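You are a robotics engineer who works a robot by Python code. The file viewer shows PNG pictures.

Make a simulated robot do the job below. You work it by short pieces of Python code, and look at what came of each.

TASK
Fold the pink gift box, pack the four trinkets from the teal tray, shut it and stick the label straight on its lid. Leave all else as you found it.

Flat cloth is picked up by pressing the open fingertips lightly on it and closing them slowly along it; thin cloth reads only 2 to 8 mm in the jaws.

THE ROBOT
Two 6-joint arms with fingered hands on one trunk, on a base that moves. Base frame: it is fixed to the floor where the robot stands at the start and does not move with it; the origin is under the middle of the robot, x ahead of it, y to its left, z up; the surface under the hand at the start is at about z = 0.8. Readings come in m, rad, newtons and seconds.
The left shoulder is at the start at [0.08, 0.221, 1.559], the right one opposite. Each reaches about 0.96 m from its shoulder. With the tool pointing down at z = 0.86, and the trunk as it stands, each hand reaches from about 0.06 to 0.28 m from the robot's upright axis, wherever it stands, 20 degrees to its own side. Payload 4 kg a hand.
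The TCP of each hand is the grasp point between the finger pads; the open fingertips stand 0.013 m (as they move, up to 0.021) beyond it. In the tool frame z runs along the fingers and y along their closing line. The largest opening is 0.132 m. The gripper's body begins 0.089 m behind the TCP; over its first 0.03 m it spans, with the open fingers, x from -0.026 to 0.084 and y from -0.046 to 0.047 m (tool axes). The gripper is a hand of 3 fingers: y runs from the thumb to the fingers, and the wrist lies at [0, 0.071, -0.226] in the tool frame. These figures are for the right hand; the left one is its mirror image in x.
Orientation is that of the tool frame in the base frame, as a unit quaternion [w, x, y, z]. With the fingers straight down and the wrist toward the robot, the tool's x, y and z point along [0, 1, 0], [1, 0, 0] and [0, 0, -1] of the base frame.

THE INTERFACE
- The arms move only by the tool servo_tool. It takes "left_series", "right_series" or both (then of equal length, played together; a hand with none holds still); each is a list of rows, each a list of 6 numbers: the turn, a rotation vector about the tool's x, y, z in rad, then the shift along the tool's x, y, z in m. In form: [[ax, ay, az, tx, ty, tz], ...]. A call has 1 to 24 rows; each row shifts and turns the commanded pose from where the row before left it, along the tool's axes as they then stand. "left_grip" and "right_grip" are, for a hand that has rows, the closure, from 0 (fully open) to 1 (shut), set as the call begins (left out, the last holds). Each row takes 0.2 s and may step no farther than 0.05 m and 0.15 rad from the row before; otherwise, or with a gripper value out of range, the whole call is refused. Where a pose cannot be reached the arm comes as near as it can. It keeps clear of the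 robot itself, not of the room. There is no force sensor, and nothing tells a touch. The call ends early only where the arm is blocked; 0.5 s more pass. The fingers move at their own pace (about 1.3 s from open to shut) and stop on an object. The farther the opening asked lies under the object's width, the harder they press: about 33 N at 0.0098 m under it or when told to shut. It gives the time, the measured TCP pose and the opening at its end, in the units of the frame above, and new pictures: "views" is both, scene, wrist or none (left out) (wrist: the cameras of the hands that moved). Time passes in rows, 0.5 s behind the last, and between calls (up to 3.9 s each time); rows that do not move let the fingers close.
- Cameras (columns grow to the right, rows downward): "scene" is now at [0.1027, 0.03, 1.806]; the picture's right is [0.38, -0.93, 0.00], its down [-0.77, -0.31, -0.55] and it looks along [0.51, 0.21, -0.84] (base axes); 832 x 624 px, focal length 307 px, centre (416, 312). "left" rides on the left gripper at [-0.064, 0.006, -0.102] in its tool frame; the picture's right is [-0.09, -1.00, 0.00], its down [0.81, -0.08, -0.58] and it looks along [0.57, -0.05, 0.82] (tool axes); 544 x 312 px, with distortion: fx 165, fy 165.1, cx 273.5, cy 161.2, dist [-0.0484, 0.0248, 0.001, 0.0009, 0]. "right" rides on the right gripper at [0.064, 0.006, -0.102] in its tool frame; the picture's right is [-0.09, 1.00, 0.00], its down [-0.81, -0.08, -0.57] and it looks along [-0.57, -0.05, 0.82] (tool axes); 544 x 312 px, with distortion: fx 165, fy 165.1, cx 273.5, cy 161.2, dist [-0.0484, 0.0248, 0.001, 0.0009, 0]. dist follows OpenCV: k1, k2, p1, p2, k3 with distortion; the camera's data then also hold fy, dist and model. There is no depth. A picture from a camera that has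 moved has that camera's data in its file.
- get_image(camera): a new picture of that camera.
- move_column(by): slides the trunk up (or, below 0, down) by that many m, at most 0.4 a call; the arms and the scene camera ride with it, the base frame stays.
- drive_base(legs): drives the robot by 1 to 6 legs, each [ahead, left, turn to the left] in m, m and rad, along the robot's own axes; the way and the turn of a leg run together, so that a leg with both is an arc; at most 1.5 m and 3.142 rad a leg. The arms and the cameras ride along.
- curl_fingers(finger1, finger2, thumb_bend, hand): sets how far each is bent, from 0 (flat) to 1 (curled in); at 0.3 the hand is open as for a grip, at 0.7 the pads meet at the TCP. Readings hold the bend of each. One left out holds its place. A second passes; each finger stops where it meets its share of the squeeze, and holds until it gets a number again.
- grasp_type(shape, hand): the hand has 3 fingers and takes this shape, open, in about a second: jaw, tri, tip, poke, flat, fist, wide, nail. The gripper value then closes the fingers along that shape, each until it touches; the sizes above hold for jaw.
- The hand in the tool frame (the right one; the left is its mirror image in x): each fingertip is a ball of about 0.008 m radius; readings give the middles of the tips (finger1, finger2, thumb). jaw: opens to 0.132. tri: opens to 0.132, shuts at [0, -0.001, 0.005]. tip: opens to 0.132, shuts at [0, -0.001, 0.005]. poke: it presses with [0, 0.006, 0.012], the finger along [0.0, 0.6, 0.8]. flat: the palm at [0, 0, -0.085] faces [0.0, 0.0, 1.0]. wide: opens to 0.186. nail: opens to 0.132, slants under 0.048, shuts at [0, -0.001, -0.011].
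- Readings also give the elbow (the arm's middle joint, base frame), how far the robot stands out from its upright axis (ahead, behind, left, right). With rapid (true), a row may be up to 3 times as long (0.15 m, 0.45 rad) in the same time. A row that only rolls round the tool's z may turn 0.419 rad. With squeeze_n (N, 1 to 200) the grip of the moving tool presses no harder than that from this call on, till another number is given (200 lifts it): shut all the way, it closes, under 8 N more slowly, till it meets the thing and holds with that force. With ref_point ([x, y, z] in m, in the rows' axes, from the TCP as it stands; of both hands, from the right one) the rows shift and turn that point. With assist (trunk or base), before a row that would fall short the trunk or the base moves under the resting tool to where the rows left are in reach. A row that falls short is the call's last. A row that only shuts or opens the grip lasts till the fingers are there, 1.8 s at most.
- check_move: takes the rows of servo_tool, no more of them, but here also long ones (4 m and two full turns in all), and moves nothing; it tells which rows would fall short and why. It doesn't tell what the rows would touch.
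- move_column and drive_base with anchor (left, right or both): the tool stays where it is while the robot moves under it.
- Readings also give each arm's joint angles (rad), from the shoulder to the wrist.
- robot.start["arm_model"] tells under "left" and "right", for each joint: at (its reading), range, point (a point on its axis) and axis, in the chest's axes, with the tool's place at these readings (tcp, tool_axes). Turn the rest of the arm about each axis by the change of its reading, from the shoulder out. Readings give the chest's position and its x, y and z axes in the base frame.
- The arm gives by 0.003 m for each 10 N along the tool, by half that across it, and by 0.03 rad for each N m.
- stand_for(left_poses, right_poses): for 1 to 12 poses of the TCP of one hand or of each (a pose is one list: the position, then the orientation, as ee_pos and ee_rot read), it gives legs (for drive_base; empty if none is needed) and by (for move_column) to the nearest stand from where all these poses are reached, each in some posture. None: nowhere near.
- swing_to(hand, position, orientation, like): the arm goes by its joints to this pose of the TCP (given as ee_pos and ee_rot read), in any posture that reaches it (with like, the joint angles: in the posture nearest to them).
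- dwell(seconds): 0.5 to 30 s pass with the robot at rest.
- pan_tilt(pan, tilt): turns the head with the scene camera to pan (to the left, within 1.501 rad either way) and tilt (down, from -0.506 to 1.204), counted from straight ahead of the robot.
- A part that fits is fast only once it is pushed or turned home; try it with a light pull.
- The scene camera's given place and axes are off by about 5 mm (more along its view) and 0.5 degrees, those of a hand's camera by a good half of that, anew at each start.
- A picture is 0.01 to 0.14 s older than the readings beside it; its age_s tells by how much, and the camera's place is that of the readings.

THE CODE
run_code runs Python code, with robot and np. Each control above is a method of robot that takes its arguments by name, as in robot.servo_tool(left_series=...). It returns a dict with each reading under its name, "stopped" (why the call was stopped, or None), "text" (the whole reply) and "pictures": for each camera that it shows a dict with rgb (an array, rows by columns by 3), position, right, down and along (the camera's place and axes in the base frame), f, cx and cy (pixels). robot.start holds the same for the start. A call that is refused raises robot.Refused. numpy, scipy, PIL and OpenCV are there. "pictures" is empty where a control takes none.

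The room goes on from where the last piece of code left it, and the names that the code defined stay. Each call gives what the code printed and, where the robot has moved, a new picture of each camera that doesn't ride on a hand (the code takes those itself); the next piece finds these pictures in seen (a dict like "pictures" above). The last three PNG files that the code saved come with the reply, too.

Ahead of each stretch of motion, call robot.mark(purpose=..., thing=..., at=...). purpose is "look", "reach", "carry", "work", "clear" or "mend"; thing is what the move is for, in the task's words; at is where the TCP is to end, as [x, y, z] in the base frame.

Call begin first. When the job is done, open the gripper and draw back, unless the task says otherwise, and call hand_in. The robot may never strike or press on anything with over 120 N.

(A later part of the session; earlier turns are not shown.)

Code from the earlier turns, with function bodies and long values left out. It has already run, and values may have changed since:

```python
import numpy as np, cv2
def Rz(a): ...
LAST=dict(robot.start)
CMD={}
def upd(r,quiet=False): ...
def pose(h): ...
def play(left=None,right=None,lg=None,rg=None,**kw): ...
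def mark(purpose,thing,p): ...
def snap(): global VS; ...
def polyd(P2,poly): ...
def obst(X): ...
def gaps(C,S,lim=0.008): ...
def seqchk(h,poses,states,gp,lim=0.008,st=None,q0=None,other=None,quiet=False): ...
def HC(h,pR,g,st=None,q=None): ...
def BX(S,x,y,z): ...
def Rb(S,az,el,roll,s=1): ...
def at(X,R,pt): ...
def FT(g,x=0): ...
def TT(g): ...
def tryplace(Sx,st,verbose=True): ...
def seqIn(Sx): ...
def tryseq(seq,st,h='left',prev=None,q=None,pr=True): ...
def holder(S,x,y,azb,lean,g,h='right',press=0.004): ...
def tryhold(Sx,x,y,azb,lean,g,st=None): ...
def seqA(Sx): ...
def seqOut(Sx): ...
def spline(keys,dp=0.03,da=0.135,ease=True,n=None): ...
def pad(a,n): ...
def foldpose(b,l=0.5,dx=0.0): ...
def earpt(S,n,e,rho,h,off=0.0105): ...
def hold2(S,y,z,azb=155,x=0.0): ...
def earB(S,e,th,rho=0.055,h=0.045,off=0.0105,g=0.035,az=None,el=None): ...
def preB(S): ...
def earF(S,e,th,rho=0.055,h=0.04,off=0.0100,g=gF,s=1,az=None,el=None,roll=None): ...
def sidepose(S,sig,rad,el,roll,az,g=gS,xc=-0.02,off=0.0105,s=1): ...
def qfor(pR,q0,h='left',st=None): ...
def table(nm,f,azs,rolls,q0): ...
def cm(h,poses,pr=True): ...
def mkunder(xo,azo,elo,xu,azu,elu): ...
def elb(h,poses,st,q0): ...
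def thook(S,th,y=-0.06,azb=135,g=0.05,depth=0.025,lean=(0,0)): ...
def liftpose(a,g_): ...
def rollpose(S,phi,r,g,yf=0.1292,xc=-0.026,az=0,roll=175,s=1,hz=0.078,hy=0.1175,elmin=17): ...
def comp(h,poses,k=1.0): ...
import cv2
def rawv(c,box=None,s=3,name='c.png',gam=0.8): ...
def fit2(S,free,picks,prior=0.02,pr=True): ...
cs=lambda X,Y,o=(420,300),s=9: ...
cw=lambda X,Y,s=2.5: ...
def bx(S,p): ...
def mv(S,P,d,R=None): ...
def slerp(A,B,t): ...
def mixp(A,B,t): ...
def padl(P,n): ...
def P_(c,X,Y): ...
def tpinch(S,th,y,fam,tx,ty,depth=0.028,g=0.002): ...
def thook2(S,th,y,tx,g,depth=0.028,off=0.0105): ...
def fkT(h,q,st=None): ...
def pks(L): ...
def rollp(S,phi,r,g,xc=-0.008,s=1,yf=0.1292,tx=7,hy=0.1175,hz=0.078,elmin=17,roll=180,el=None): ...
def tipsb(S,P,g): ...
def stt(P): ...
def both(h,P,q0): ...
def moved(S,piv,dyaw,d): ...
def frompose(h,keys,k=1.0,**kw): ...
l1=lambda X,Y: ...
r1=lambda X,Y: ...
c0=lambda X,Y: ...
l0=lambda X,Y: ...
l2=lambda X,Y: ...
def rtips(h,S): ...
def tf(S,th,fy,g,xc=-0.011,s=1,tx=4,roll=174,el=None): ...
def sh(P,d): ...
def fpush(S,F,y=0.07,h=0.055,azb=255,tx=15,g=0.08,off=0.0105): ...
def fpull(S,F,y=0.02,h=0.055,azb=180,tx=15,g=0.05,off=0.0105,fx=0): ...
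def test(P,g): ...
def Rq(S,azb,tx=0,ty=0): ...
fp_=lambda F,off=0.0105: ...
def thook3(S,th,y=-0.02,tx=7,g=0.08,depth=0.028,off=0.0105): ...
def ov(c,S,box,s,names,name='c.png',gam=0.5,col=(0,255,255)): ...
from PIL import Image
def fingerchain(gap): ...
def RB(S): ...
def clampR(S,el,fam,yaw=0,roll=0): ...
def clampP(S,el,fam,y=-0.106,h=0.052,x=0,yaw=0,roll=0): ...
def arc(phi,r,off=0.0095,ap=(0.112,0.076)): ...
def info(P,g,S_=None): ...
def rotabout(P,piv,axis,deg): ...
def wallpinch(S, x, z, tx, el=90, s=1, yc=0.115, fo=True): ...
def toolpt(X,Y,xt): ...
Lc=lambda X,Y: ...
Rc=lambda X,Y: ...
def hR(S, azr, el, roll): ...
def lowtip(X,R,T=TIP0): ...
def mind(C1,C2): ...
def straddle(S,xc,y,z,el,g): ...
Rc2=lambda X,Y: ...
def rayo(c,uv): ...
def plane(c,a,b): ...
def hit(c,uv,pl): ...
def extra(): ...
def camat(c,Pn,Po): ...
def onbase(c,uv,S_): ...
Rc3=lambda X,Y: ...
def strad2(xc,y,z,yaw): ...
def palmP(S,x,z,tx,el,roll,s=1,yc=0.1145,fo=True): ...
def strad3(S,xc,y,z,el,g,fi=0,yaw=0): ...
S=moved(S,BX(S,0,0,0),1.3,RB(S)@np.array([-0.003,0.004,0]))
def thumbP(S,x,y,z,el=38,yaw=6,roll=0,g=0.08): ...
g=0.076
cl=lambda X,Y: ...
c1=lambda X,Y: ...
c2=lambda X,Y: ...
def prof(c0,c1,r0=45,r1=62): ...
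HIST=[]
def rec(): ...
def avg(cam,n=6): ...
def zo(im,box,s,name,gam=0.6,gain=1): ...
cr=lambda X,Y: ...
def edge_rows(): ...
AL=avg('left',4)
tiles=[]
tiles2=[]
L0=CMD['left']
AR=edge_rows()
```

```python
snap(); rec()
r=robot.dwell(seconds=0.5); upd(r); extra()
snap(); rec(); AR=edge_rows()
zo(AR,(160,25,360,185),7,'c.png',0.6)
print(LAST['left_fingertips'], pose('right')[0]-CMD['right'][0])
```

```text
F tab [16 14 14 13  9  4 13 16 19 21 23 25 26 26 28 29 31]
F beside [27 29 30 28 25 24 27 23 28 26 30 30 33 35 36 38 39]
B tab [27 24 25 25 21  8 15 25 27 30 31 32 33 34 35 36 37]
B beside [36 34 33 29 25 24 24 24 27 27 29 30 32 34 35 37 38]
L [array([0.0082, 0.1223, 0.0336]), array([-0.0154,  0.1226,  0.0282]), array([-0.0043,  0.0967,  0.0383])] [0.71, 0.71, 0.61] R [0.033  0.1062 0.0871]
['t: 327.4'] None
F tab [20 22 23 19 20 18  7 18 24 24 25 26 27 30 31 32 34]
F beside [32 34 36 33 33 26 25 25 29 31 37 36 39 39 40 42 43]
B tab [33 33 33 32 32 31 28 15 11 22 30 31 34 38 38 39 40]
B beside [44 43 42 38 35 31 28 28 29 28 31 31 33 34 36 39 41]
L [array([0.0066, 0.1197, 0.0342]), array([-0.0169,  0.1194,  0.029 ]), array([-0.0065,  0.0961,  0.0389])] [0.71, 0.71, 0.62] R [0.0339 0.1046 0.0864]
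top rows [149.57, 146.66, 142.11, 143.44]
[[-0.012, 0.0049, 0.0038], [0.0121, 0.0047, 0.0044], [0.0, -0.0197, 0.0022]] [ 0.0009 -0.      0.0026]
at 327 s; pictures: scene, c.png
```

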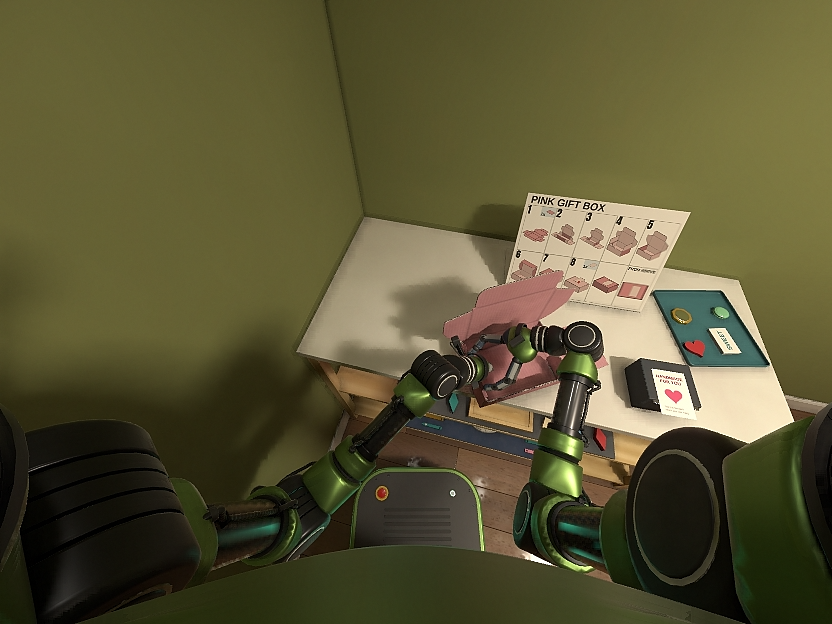

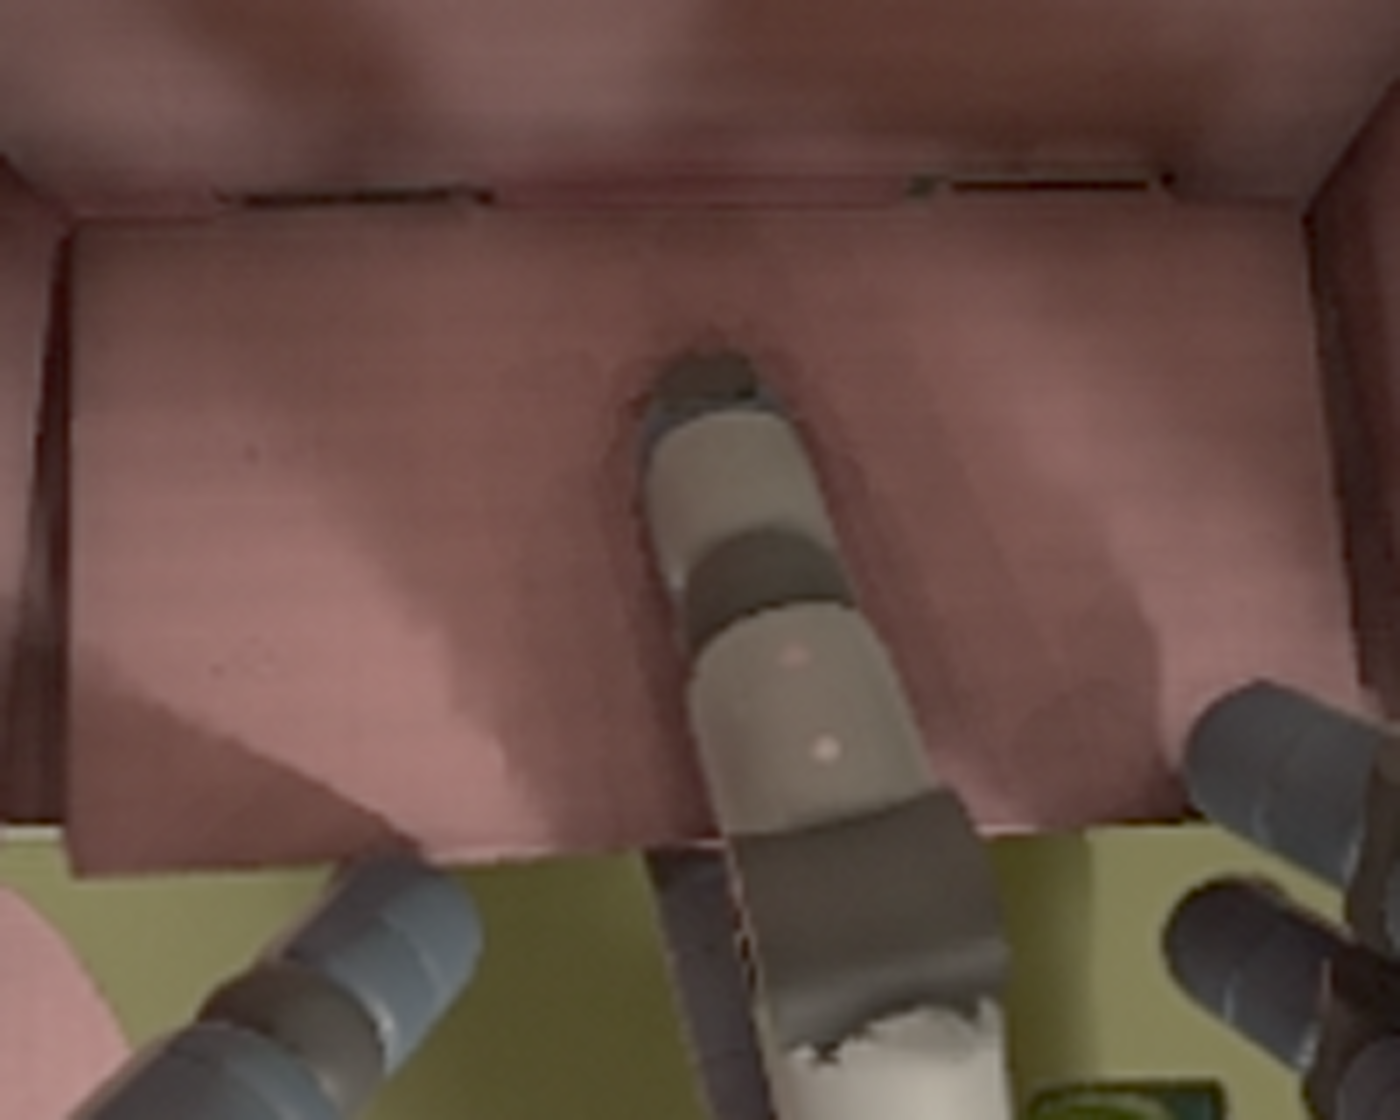

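```python
AL=avg('left',3); zo(AL,(280,60,350,140),10,'e.png',0.6,1.3)
r=robot.dwell(seconds=0.5); upd(r); extra()
snap(); rec(); AR=edge_rows()
zo(AR,(160,25,360,185),7,'c.png',0.6)
AL=avg('left',3); zo(AL,(280,60,350,140),10,'d.png',0.6,1.3)
print(LAST['left_fingertips'], pose('right')[0]-CMD['right'][0])
```

```text
['t: 327.9'] None
F tab [16 14 13  7 54 40  8 11 20 20 23 23 23 25 26 28 30]
F beside [28 30 32 30 30 25 22 22 26 22 31 28 31 32 35 37 39]
B tab [29 28 28 27 27 25 26 21  8 15 29 30 31 33 34 34 35]
B beside [38 38 38 35 32 28 24 24 25 26 24 27 30 30 32 33 34]
L [array([0.0064, 0.1191, 0.0338]), array([-0.0159,  0.1189,  0.0287]), array([-0.0064,  0.096 ,  0.0388])] [0.72, 0.72, 0.62] R [0.0339 0.1044 0.0855]
top rows [149.3, 146.52, 141.63, 143.47]
[[-0.0116, 0.0045, 0.0041], [0.0112, 0.0045, 0.0048], [0.0, -0.0197, 0.0022]] [ 0.0012 -0.0004  0.0029]
at 328 s; pictures: scene, e.png, c.png, d.png
```

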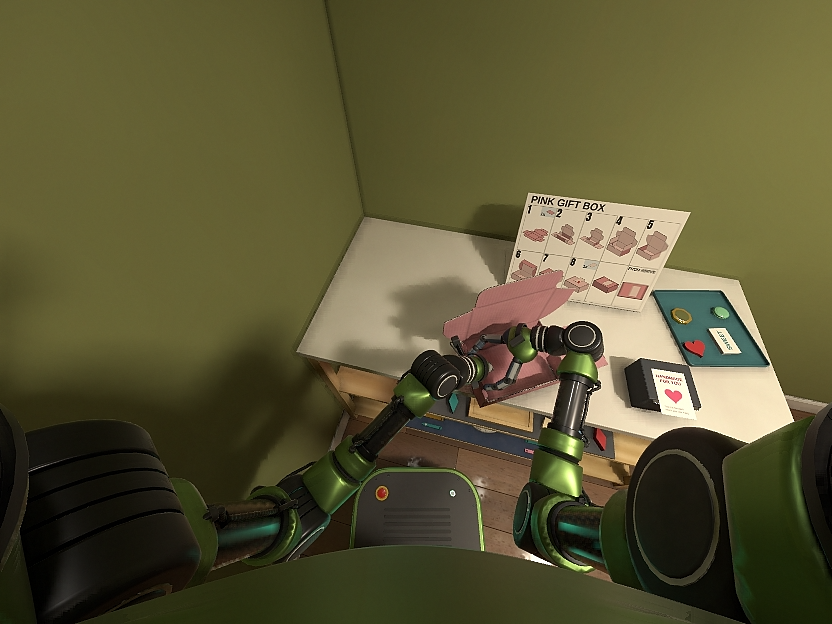

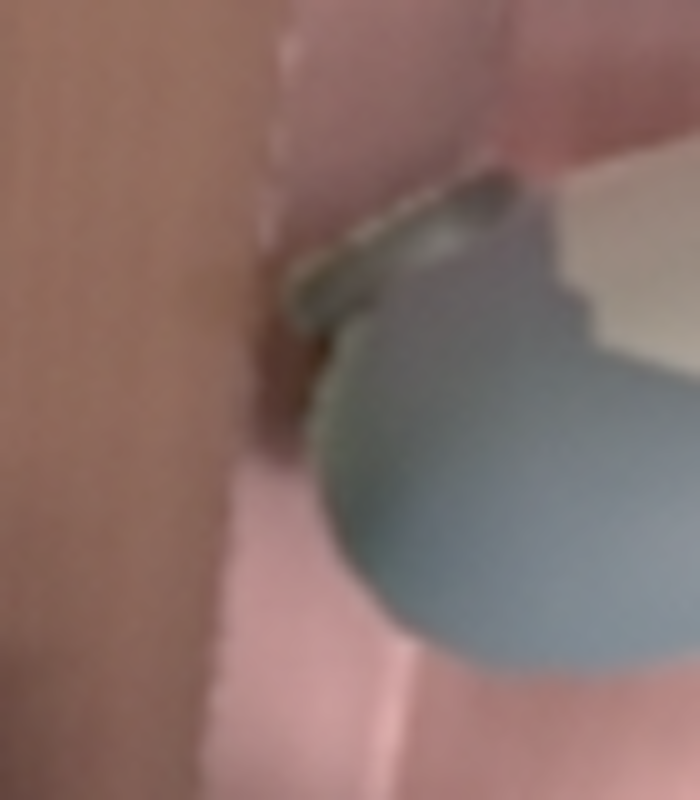

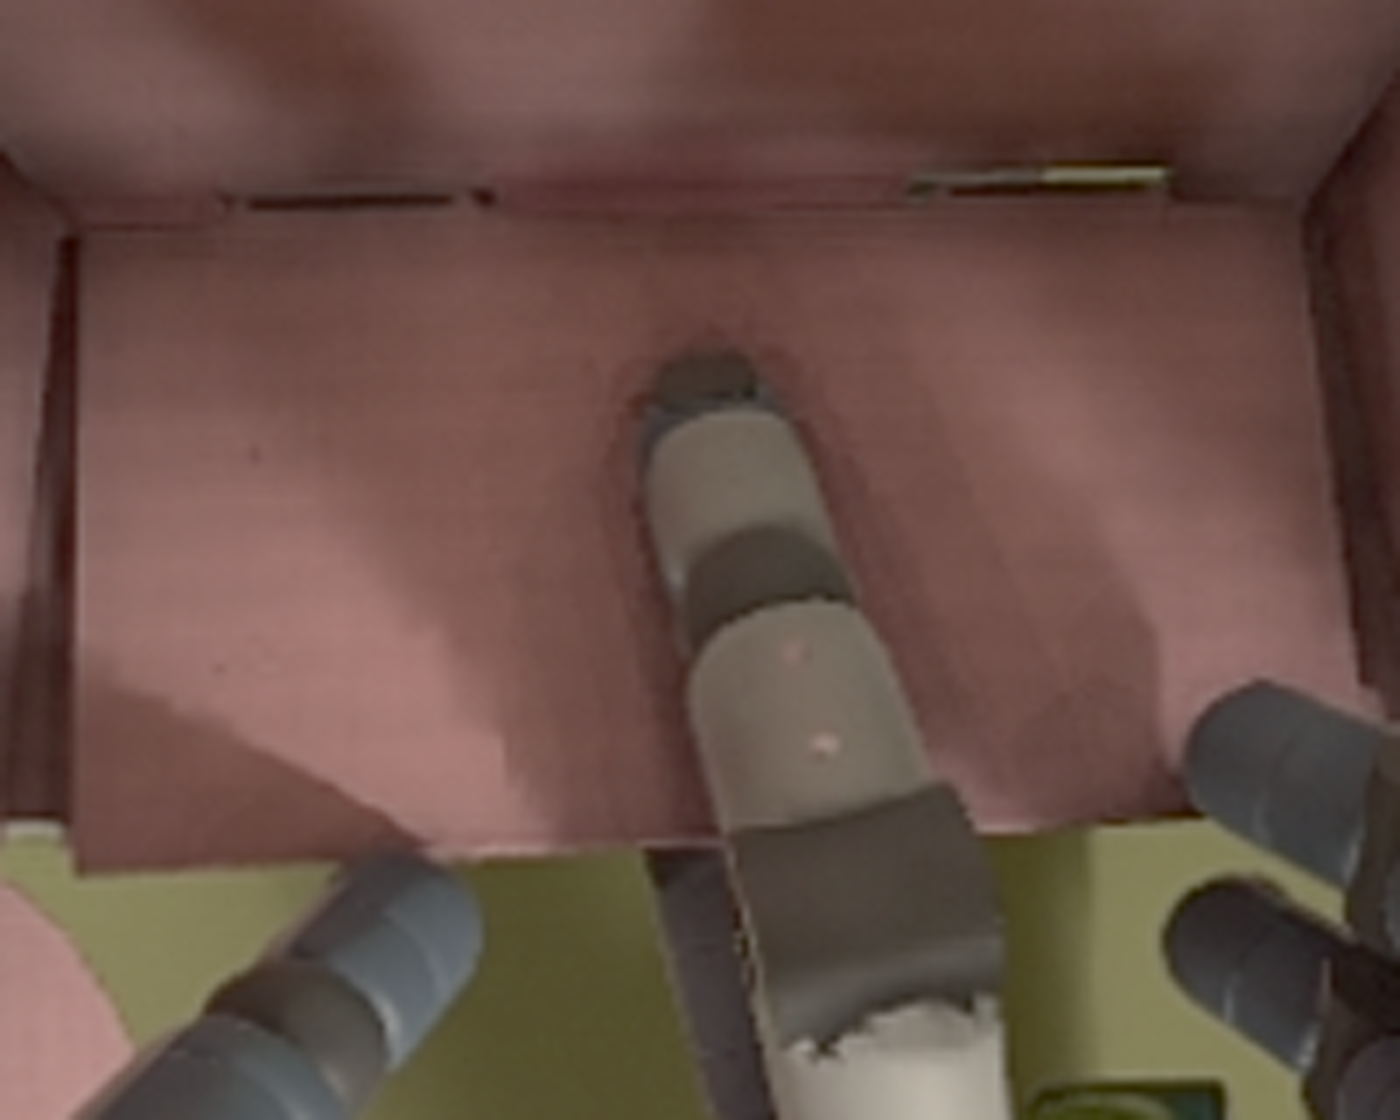

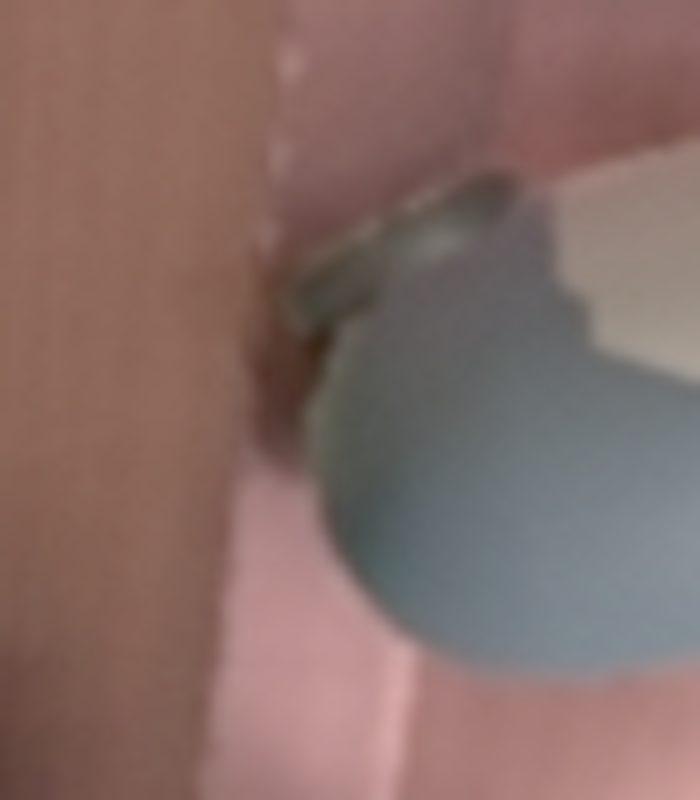

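```python
S0=dict(S)
S2=dict(S); d=Rz(S['yaw'])@np.array([-0.006,-0.004,0]); S2['u']+=d[0]; S2['v']+=d[1]; S2.update(F=87,B=86,tL=70,IL=110,lid=2)
oth=HC('left',pose('left'),0.008)
def naildrop(R,g=0.076):
    return max(-(R@np.array([s*0.0055,-0.0051,0.009]))[2] for s in(1,-1))
for el in (22,30,38):
  for roll in (-20,-30,-45):
    for yaw in (0,8):
        P=thumbP(S2,0.045,0.108,0.083,el=el,yaw=yaw,roll=roll,g=0.076)
        print(el,roll,yaw,'nail',round(naildrop(P[1])*1e3,1),np.round(tipsb(S2,P,0.076),3).tolist())
        if el==30: seqchk('right',[P],[S2],[0.076],lim=0.006,other=oth)
```

```text
22 -20 0 nail 6.5 [[-0.038, 0.093, 0.043], [-0.046, 0.101, 0.064], [0.045, 0.108, 0.083]]
22 -20 8 nail 6.5 [[-0.035, 0.081, 0.043], [-0.045, 0.089, 0.064], [0.045, 0.108, 0.083]]
22 -30 0 nail 5.4 [[-0.03, 0.088, 0.03], [-0.042, 0.095, 0.049], [0.045, 0.108, 0.083]]
22 -30 8 nail 5.4 [[-0.026, 0.077, 0.03], [-0.039, 0.084, 0.049], [0.045, 0.108, 0.083]]
22 -45 0 nail 3.6 [[-0.012, 0.081, 0.014], [-0.029, 0.088, 0.03], [0.045, 0.108, 0.083]]
22 -45 8 nail 3.6 [[-0.008, 0.073, 0.014], [-0.026, 0.077, 0.03], [0.045, 0.108, 0.083]]
30 -20 0 nail 7.5 [[-0.038, 0.087, 0.045], [-0.046, 0.099, 0.065], [0.045, 0.108, 0.083]]
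right 1 rows; ikerr 0.0000 margin [1.42 1.1  0.91 1.49 0.35 0.44] max step 0.00 other (np.float64(0.021), 'f12', 'th1', 0) q end [ 0.45 -0.05  1.65  1.38 -1.66  2.56]
    ('f22', 'IL') rows 0-0 min 2.5 mm at 0
    ('th2', 'eBL') rows 0-0 min 2.8 mm at 0
    ('th2', 'SL') rows 0-0 min 4.3 mm at 0
    ('th2', 'tL') rows 0-0 min -3.1 mm at 0
    ('th2', 'IL') rows 0-0 min -3.2 mm at 0
30 -20 8 nail 7.5 [[-0.035, 0.076, 0.045], [-0.044, 0.086, 0.065], [0.045, 0.108, 0.083]]
right 1 rows; ikerr 0.0000 margin [1.45 1.19 1.01 1.49 0.24 0.47] max step 0.00 other (np.float64(0.021), 'f22', 'th1', 0) q end [ 0.42  0.03  1.56  1.37 -1.77  2.53]
    ('th2', 'eBL') rows 0-0 min 2.9 mm at 0
    ('th2', 'SL') rows 0-0 min 4.4 mm at 0
    ('th2', 'tL') rows 0-0 min -3.0 mm at 0
    ('th2', 'IL') rows 0-0 min -3.2 mm at 0
30 -30 0 nail 6.4 [[-0.03, 0.08, 0.033], [-0.042, 0.091, 0.051], [0.045, 0.108, 0.083]]
right 1 rows; ikerr 0.0000 margin [1.41 1.14 1.   1.4  0.28 0.61] max step 0.00 other (np.float64(0.021), 'f22', 'th1', 0) q end [ 0.45 -0.01  1.56  1.46 -1.73  2.39]
    ('th2', 'eBL') rows 0-0 min 2.7 mm at 0
    ('th2', 'SL') rows 0-0 min 4.3 mm at 0
    ('th2', 'tL') rows 0-0 min -3.1 mm at 0
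    ('th2', 'IL') rows 0-0 min -3.3 mm at 0
30 -30 8 nail 6.4 [[-0.025, 0.07, 0.033], [-0.038, 0.079, 0.051], [0.045, 0.108, 0.083]]
right 1 rows; ikerr 0.0000 margin [1.45 1.23 1.1  1.41 0.18 0.64] max step 0.00 other (np.float64(0.022), 'f22', 'th1', 0) q end [ 0.42  0.07  1.46  1.45 -1.83  2.36]
    ('th2', 'eBL') rows 0-0 min 2.8 mm at 0
    ('th2', 'SL') rows 0-0 min 4.4 mm at 0
    ('th2', 'tL') rows 0-0 min -3.0 mm at 0
    ('th2', 'IL') rows 0-0 min -3.3 mm at 0
30 -45 0 nail 4.7 [[-0.012, 0.072, 0.018], [-0.029, 0.08, 0.033], [0.045, 0.108, 0.083]]
right 1 rows; ikerr 0.0000 margin [1.42 1.21 1.14 1.31 0.17 0.86] max step 0.00 other (np.float64(0.022), 'f22', 'th2', 0) q end [ 0.44  0.06  1.42  1.55 -1.84  2.14]
    ('th2', 'eBL') rows 0-0 min 2.7 mm at 0
    ('th2', 'SL') rows 0-0 min 4.3 mm at 0
    ('th2', 'tL') rows 0-0 min -3.1 mm at 0
    ('th2', 'IL') rows 0-0 min -3.5 mm at 0
    ('wrist', 'eFR') rows 0-0 min -9.5 mm at 0
    ('fore', 'eFR') rows 0-0 min 4.3 mm at 0
30 -45 8 nail 4.7 [[-0.007, 0.064, 0.018], [-0.025, 0.07, 0.033], [0.045, 0.108, 0.083]]
right 1 rows; ikerr 0.0000 margin [1.46 1.3  1.25 1.33 0.07 0.89] max step 0.00 other (np.float64(0.025), 'f22', 'th2', 0) q end [ 0.41  0.15  1.31  1.54 -1.94  2.11]
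    ('th2', 'eBL') rows 0-0 min 2.7 mm at 0
    ('th2', 'SL') rows 0-0 min 4.4 mm at 0
    ('th2', 'tL') rows 0-0 min -3.0 mm at 0
    ('th2', 'IL') rows 0-0 min -3.5 mm at 0
    ('cam', 'B') rows 0-0 min -12.2 mm at 0
    ('cam', 'lid') rows 0-0 min -6.6 mm at 0
    ('wrist', 'eFR') rows 0-0 min 1.5 mm at 0
    ('wrist', 'eBR') rows 0-0 min 5.1 mm at 0
38 -20 0 nail 8.2 [[-0.038, 0.082, 0.048], [-0.046, 0.096, 0.066], [0.045, 0.108, 0.083]]
38 -20 8 nail 8.2 [[-0.034, 0.071, 0.048], [-0.044, 0.084, 0.066], [0.045, 0.108, 0.083]]
38 -30 0 nail 7.3 [[-0.03, 0.074, 0.038], [-0.042, 0.087, 0.054], [0.045, 0.108, 0.083]]
38 -30 8 nail 7.3 [[-0.024, 0.064, 0.038], [-0.038, 0.075, 0.054], [0.045, 0.108, 0.083]]
38 -45 0 nail 5.8 [[-0.012, 0.063, 0.024], [-0.029, 0.074, 0.037], [0.045, 0.108, 0.083]]
38 -45 8 nail 5.8 [[-0.006, 0.056, 0.024], [-0.024, 0.064, 0.037], [0.045, 0.108, 0.083]]
at 328 s; pictures: none, as the robot has not moved
```

```python
TP=lambda x,y,z: thumbP(S,x,y,z,el=30,yaw=3,roll=-27,g=g)
path=spline([thumbP(S,0.033,0.1058,0.089,g=g),thumbP(S,0.035,0.1045,0.094,el=35,yaw=5,roll=-10,g=g),TP(0.038,0.104,0.093)],dp=0.02,da=0.12)
path=[thumbP(S,0.033,0.1058,0.089,g=g)]+path
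seqchk('right',path,[S2]*len(path),[g]*len(path),lim=0.006,other=oth)
cm('right',path)
mark('mend','left wall top of the pink gift box',path[-1][0])
play(right=path); extra()
snap(); print(rtips('left',S),rtips('right',S))
AL=avg('left',3); AR=avg('right',3)
zo(AL,(250,0,400,290),4,'d.png',0.6,1.2)
zo(AR,(120,0,400,220),5,'c.png',0.6)
```

```text
right 6 rows; ikerr 0.0000 margin [1.42 1.07 0.68 1.42 0.26 0.11] max step 0.11 other (np.float64(0.018), 'f12', 'th1', 4) q end [ 0.44  0.    1.59  1.44 -1.75  2.46]
    ('th2', 'tL') rows 0-5 min 0.6 mm at 0
    ('th2', 'IL') rows 0-1 min 3.0 mm at 0
   CM: every row is in reach
left p [0.5886 0.3877 0.84  ] err mm [-1.1 -0.6  0.2] deg [ 0.1 -0.2  0. ] gap 0.0119 q [-0.81 -0.07  1.88  0.32 -0.93  2.52]
right p [0.6034 0.3647 0.8799] err mm [-0.4  0.2  0.4] deg [ 0.1  0.  -0. ] gap 0.0769 q [ 0.45 -0.01  1.6   1.44 -1.76  2.46]
['t: 329.9'] None
[array([0.008 , 0.1188, 0.0343]), array([-0.0142,  0.1187,  0.0292]), array([-0.0047,  0.0957,  0.0393])] [array([-0.0382,  0.0756,  0.0475]), array([-0.0498,  0.0855,  0.0654]), array([0.0381, 0.1037, 0.0932])]
at 330 s; pictures: scene, d.png, c.png
```

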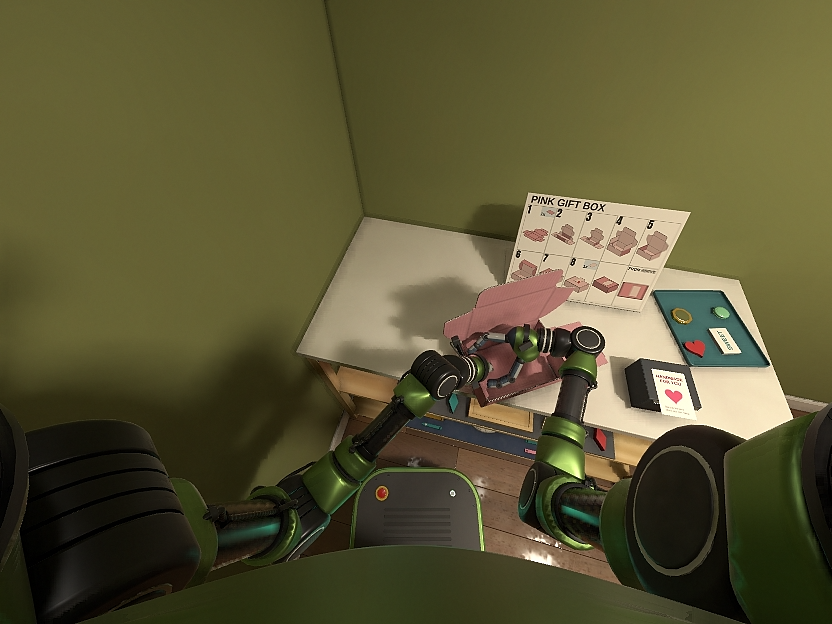

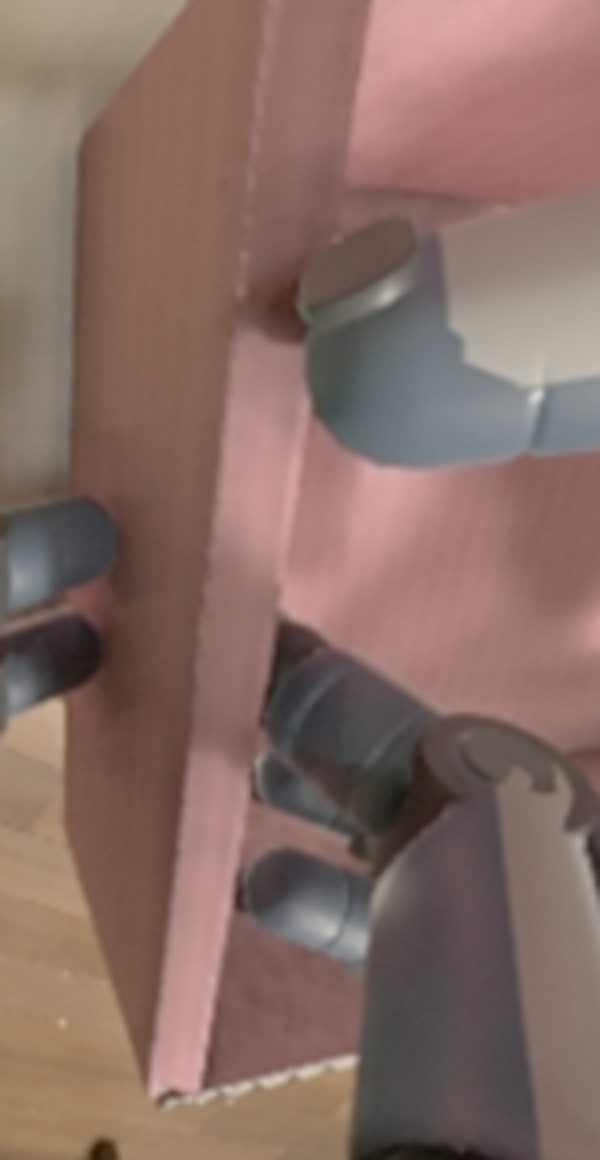

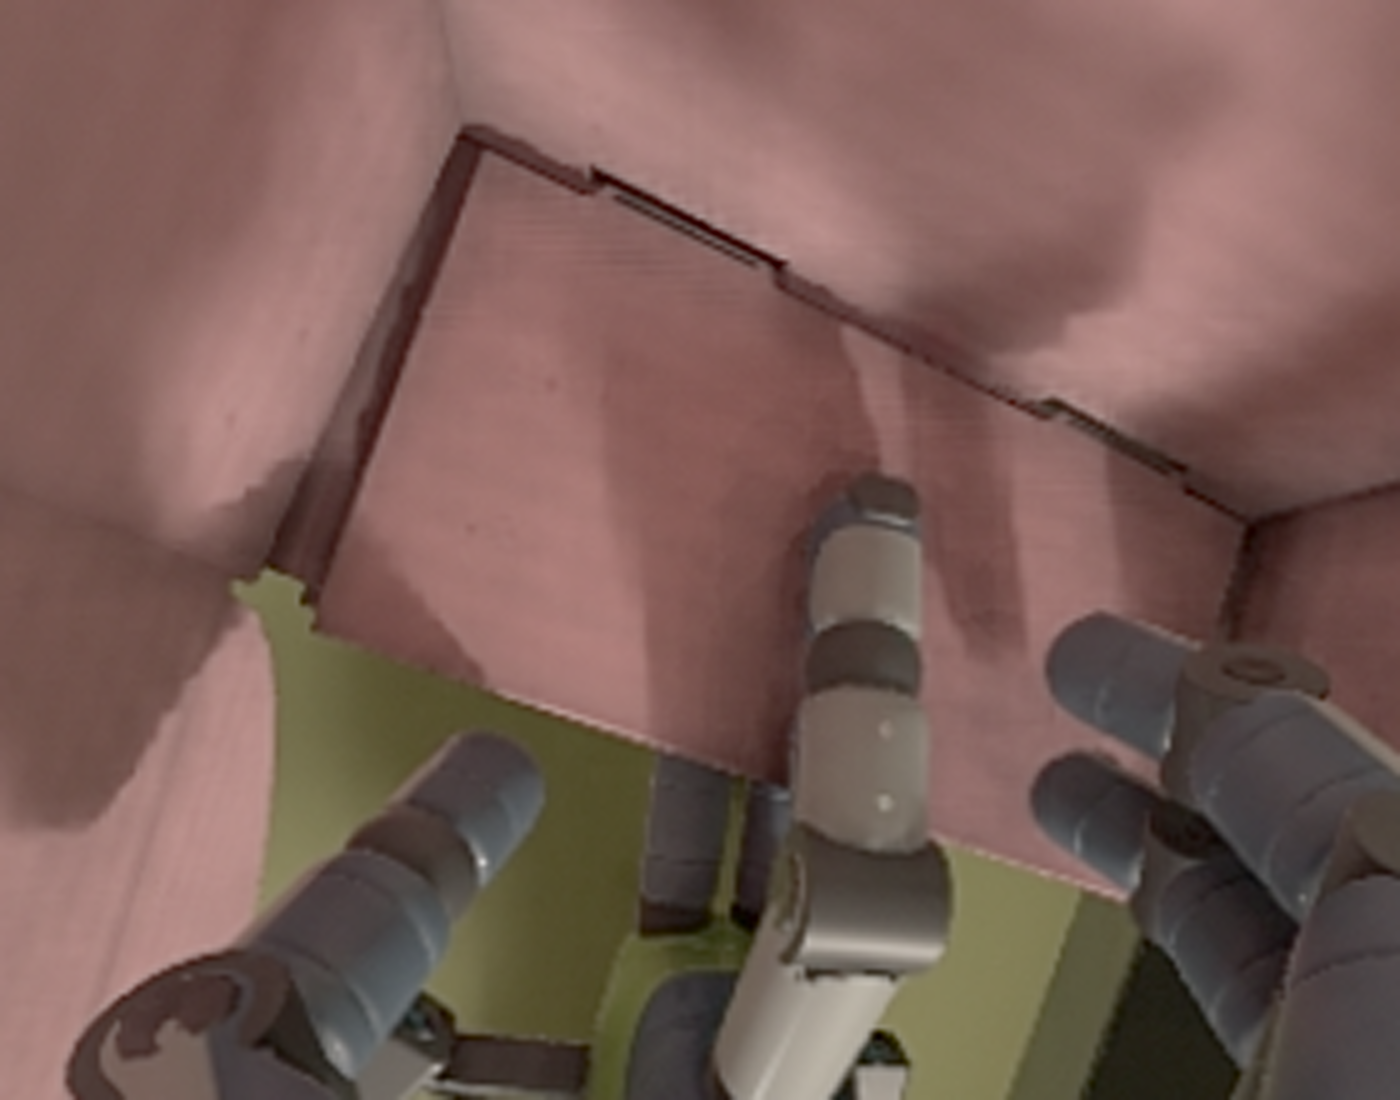

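```python
AR=avg('right',8)
zo(AR,(160,105,200,135),28,'c.png',0.6,1.2)
zo(AR,(205,18,290,65),15,'d.png',0.6,1.2)
cr=lambda X,Y:(120+(X+0.5)/5-0.5,(Y+0.5)/5-0.5)
cl=lambda X,Y:(250+(X+0.5)/4-0.5,(Y+0.5)/4-0.5)
pl=plane(VS['right'],cr(320,631),cr(1100,896))
for X,Y in [(370,30),(345,190),(298,480),(282,590),(205,1080)]:
    print('inner',np.round(bx(S,hit(VS['left'],cl(X,Y),pl)),4))
for X,Y in [(264,30),(245,190),(215,480),(203,590),(150,1080)]:
    o,d=rayo(VS['left'],cl(X,Y)); ob=bx(S,o); db=RB(S).T@d
    print('outer z=.075',np.round(ob+db*(0.075-ob[2])/db[2],4))
print(bx(S,VS['right']['position']))
```

```text
inner [0.0661 0.1032 0.0787]
inner [0.0543 0.1031 0.0788]
inner [0.027  0.1033 0.0791]
inner [0.0142 0.1031 0.0793]
inner [-0.0765  0.1021  0.0802]
outer z=.075 [0.0663 0.1115 0.075 ]
outer z=.075 [0.0541 0.1116 0.075 ]
outer z=.075 [0.0262 0.1113 0.075 ]
outer z=.075 [0.013  0.1113 0.075 ]
outer z=.075 [-0.0819  0.1101  0.075 ]
[ 0.03   -0.0288  0.076 ]
at 330 s; pictures: c.png, d.png
```

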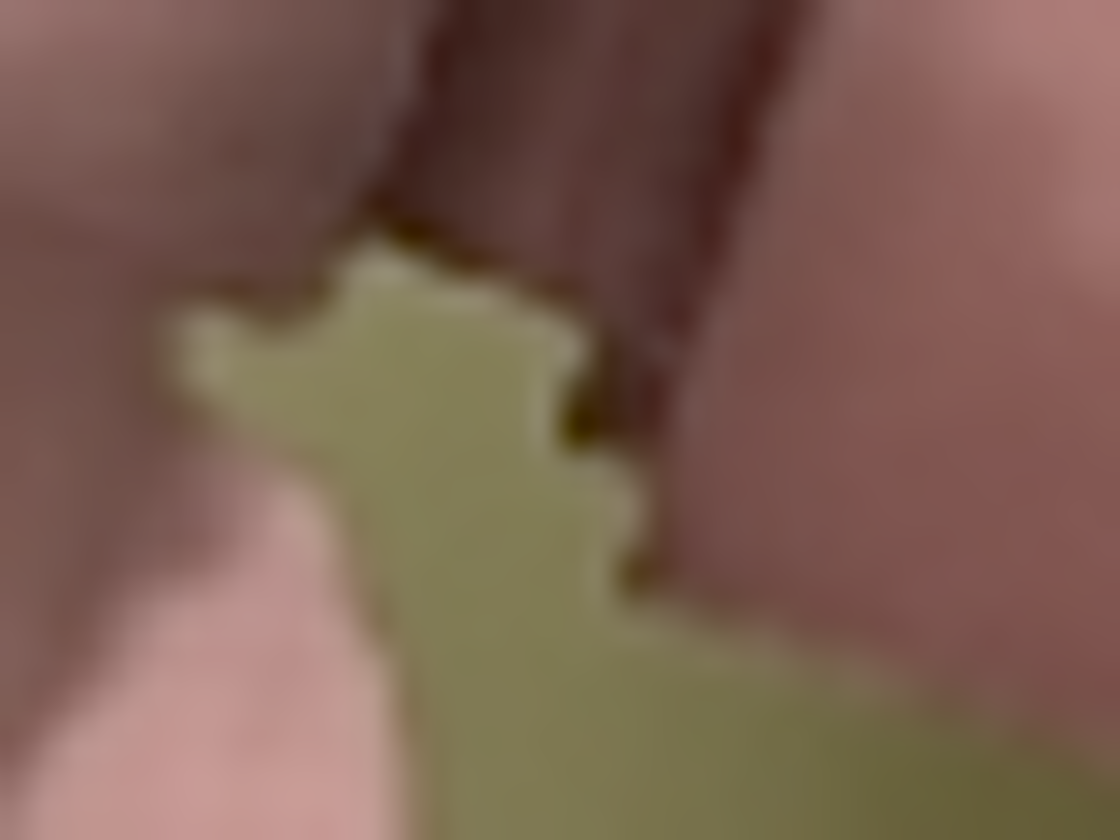

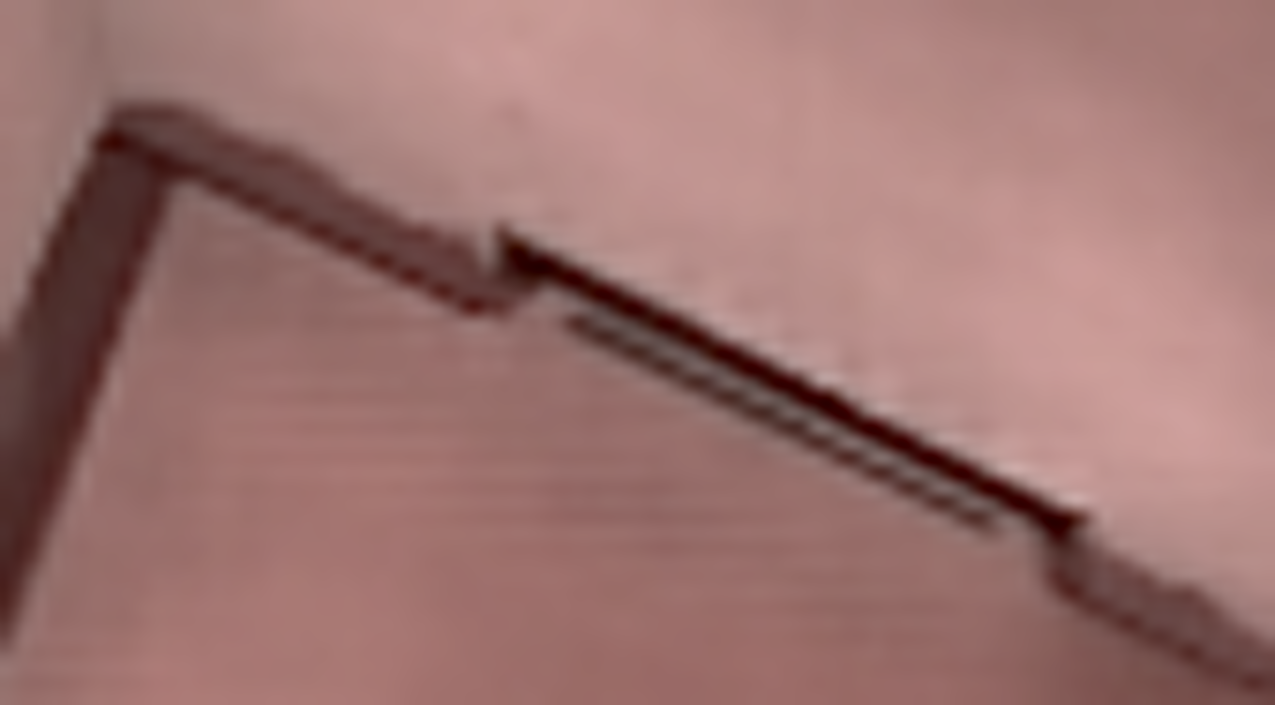

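```python
def look(tag=''):
    snap(); global AR,AL
    AR=avg('right',6); AL=avg('left',2)
    a=(np.clip(1.2*AR[100:150,150:250]/255,0,1)**0.6*255).astype(np.uint8); b=(np.clip(1.2*AR[15:75,200:300]/255,0,1)**0.6*255).astype(np.uint8)
    Image.fromarray(cv2.resize(np.vstack([b,a]),None,fx=12,fy=12,interpolation=cv2.INTER_CUBIC)).save('c.png')
    zo(AL,(280,60,360,140),10,'d.png',0.6,1.2)
    print('L',rtips('left',S),'R',rtips('right',S)[2],'defl',np.round(pose('right')[0]-CMD['right'][0],4))
mark('work','left wall top of the pink gift box',TP(0.038,0.103,0.080)[0])
play(right=[TP(0.038,0.1032,0.088),TP(0.038,0.103,0.084),TP(0.038,0.103,0.0795)]); extra()
look()
```

```text
left p [0.5884 0.3876 0.8397] err mm [-1.3 -0.7 -0.1] deg [ 0.1 -0.2  0. ] gap 0.0119 q [-0.81 -0.07  1.88  0.32 -0.93  2.52]
right p [0.6044 0.3618 0.8687] err mm [ 0.1 -1.9  2.7] deg [ 0.5 -0.5 -0.1] gap 0.0774 q [ 0.46 -0.    1.56  1.45 -1.76  2.42]
['t: 331.0'] None
L [array([0.0079, 0.1189, 0.034 ]), array([-0.0144,  0.1187,  0.0289]), array([-0.0049,  0.0957,  0.039 ])] R [0.0387 0.1013 0.0833] defl [ 0.0001 -0.0019  0.0027]
at 331 s; pictures: scene, c.png, d.png
```

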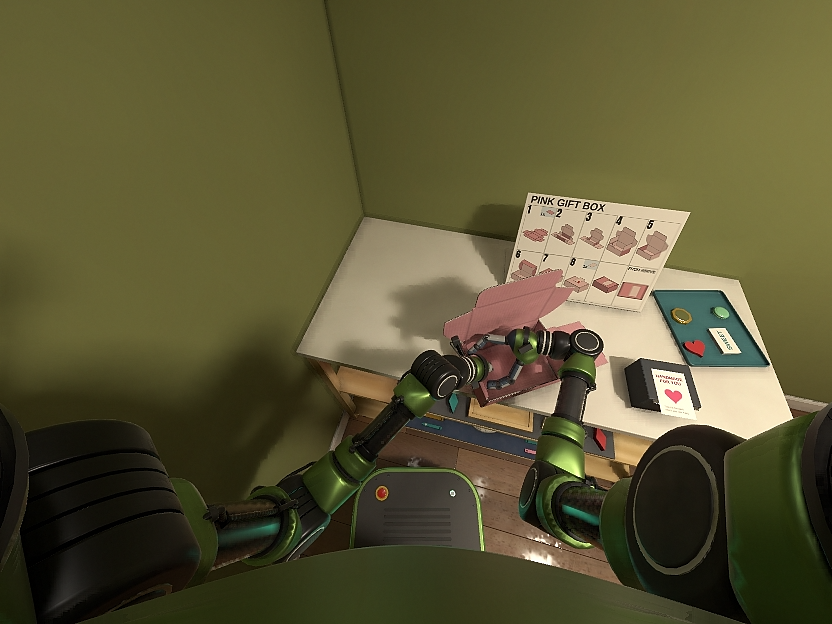

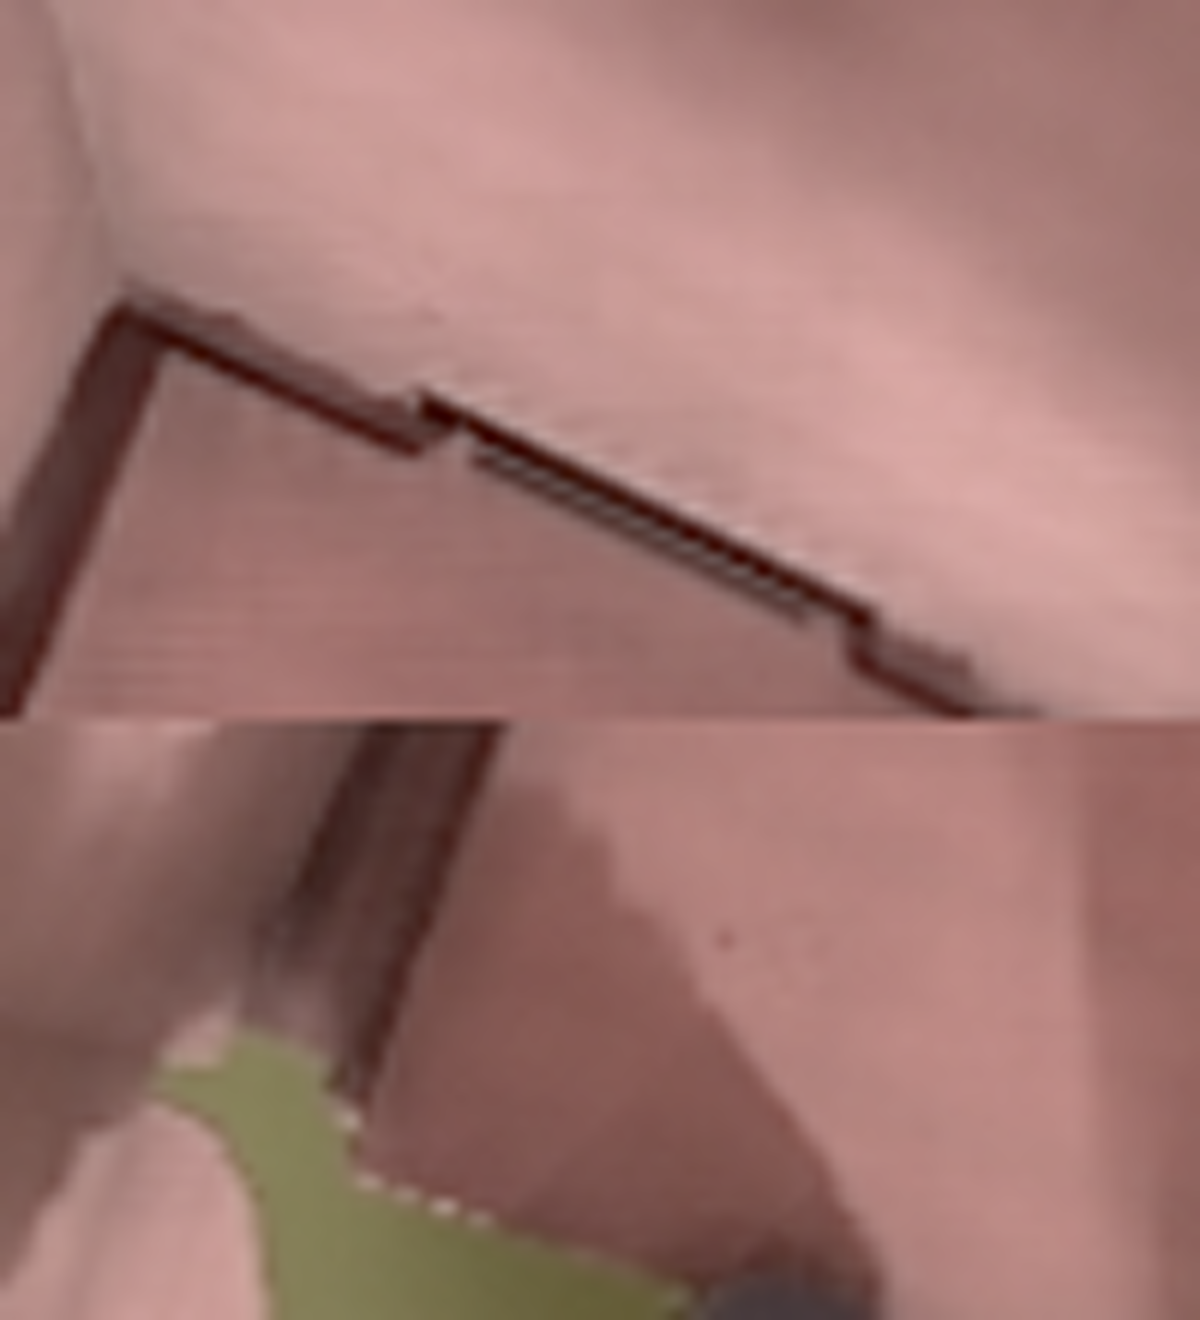

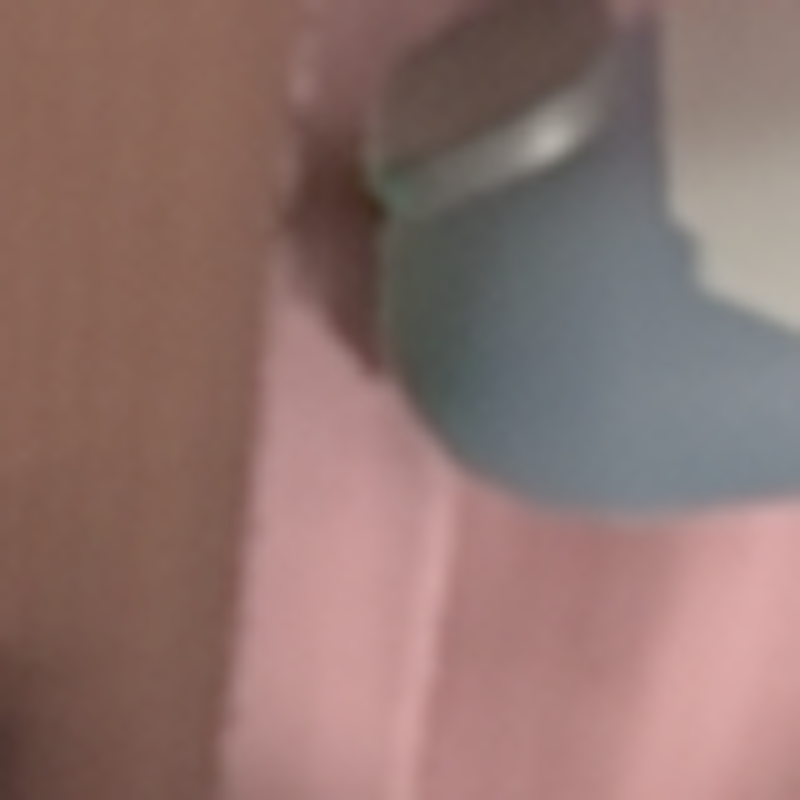

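```python
play(right=[TP(0.038,0.1045,0.077),TP(0.038,0.1055,0.074),TP(0.038,0.106,0.0715)]); extra()
look()
```

```text
left p [0.5886 0.3882 0.8398] err mm [-1.1 -0.1 -0. ] deg [ 0.2 -0.2  0.1] gap 0.0115 q [-0.81 -0.07  1.88  0.32 -0.93  2.51]
right p [0.604  0.363  0.8655] err mm [ 1.3 -3.2  7.5] deg [ 2.1 -1.3  0.2] gap 0.0782 q [ 0.46 -0.    1.54  1.47 -1.76  2.38]
['t: 332.3'] None
L [array([0.0083, 0.1193, 0.0342]), array([-0.0139,  0.1191,  0.029 ]), array([-0.0045,  0.0961,  0.039 ])] R [0.0398 0.1033 0.0827] defl [ 0.0013 -0.0032  0.0075]
at 332 s; pictures: scene, c.png, d.png
```

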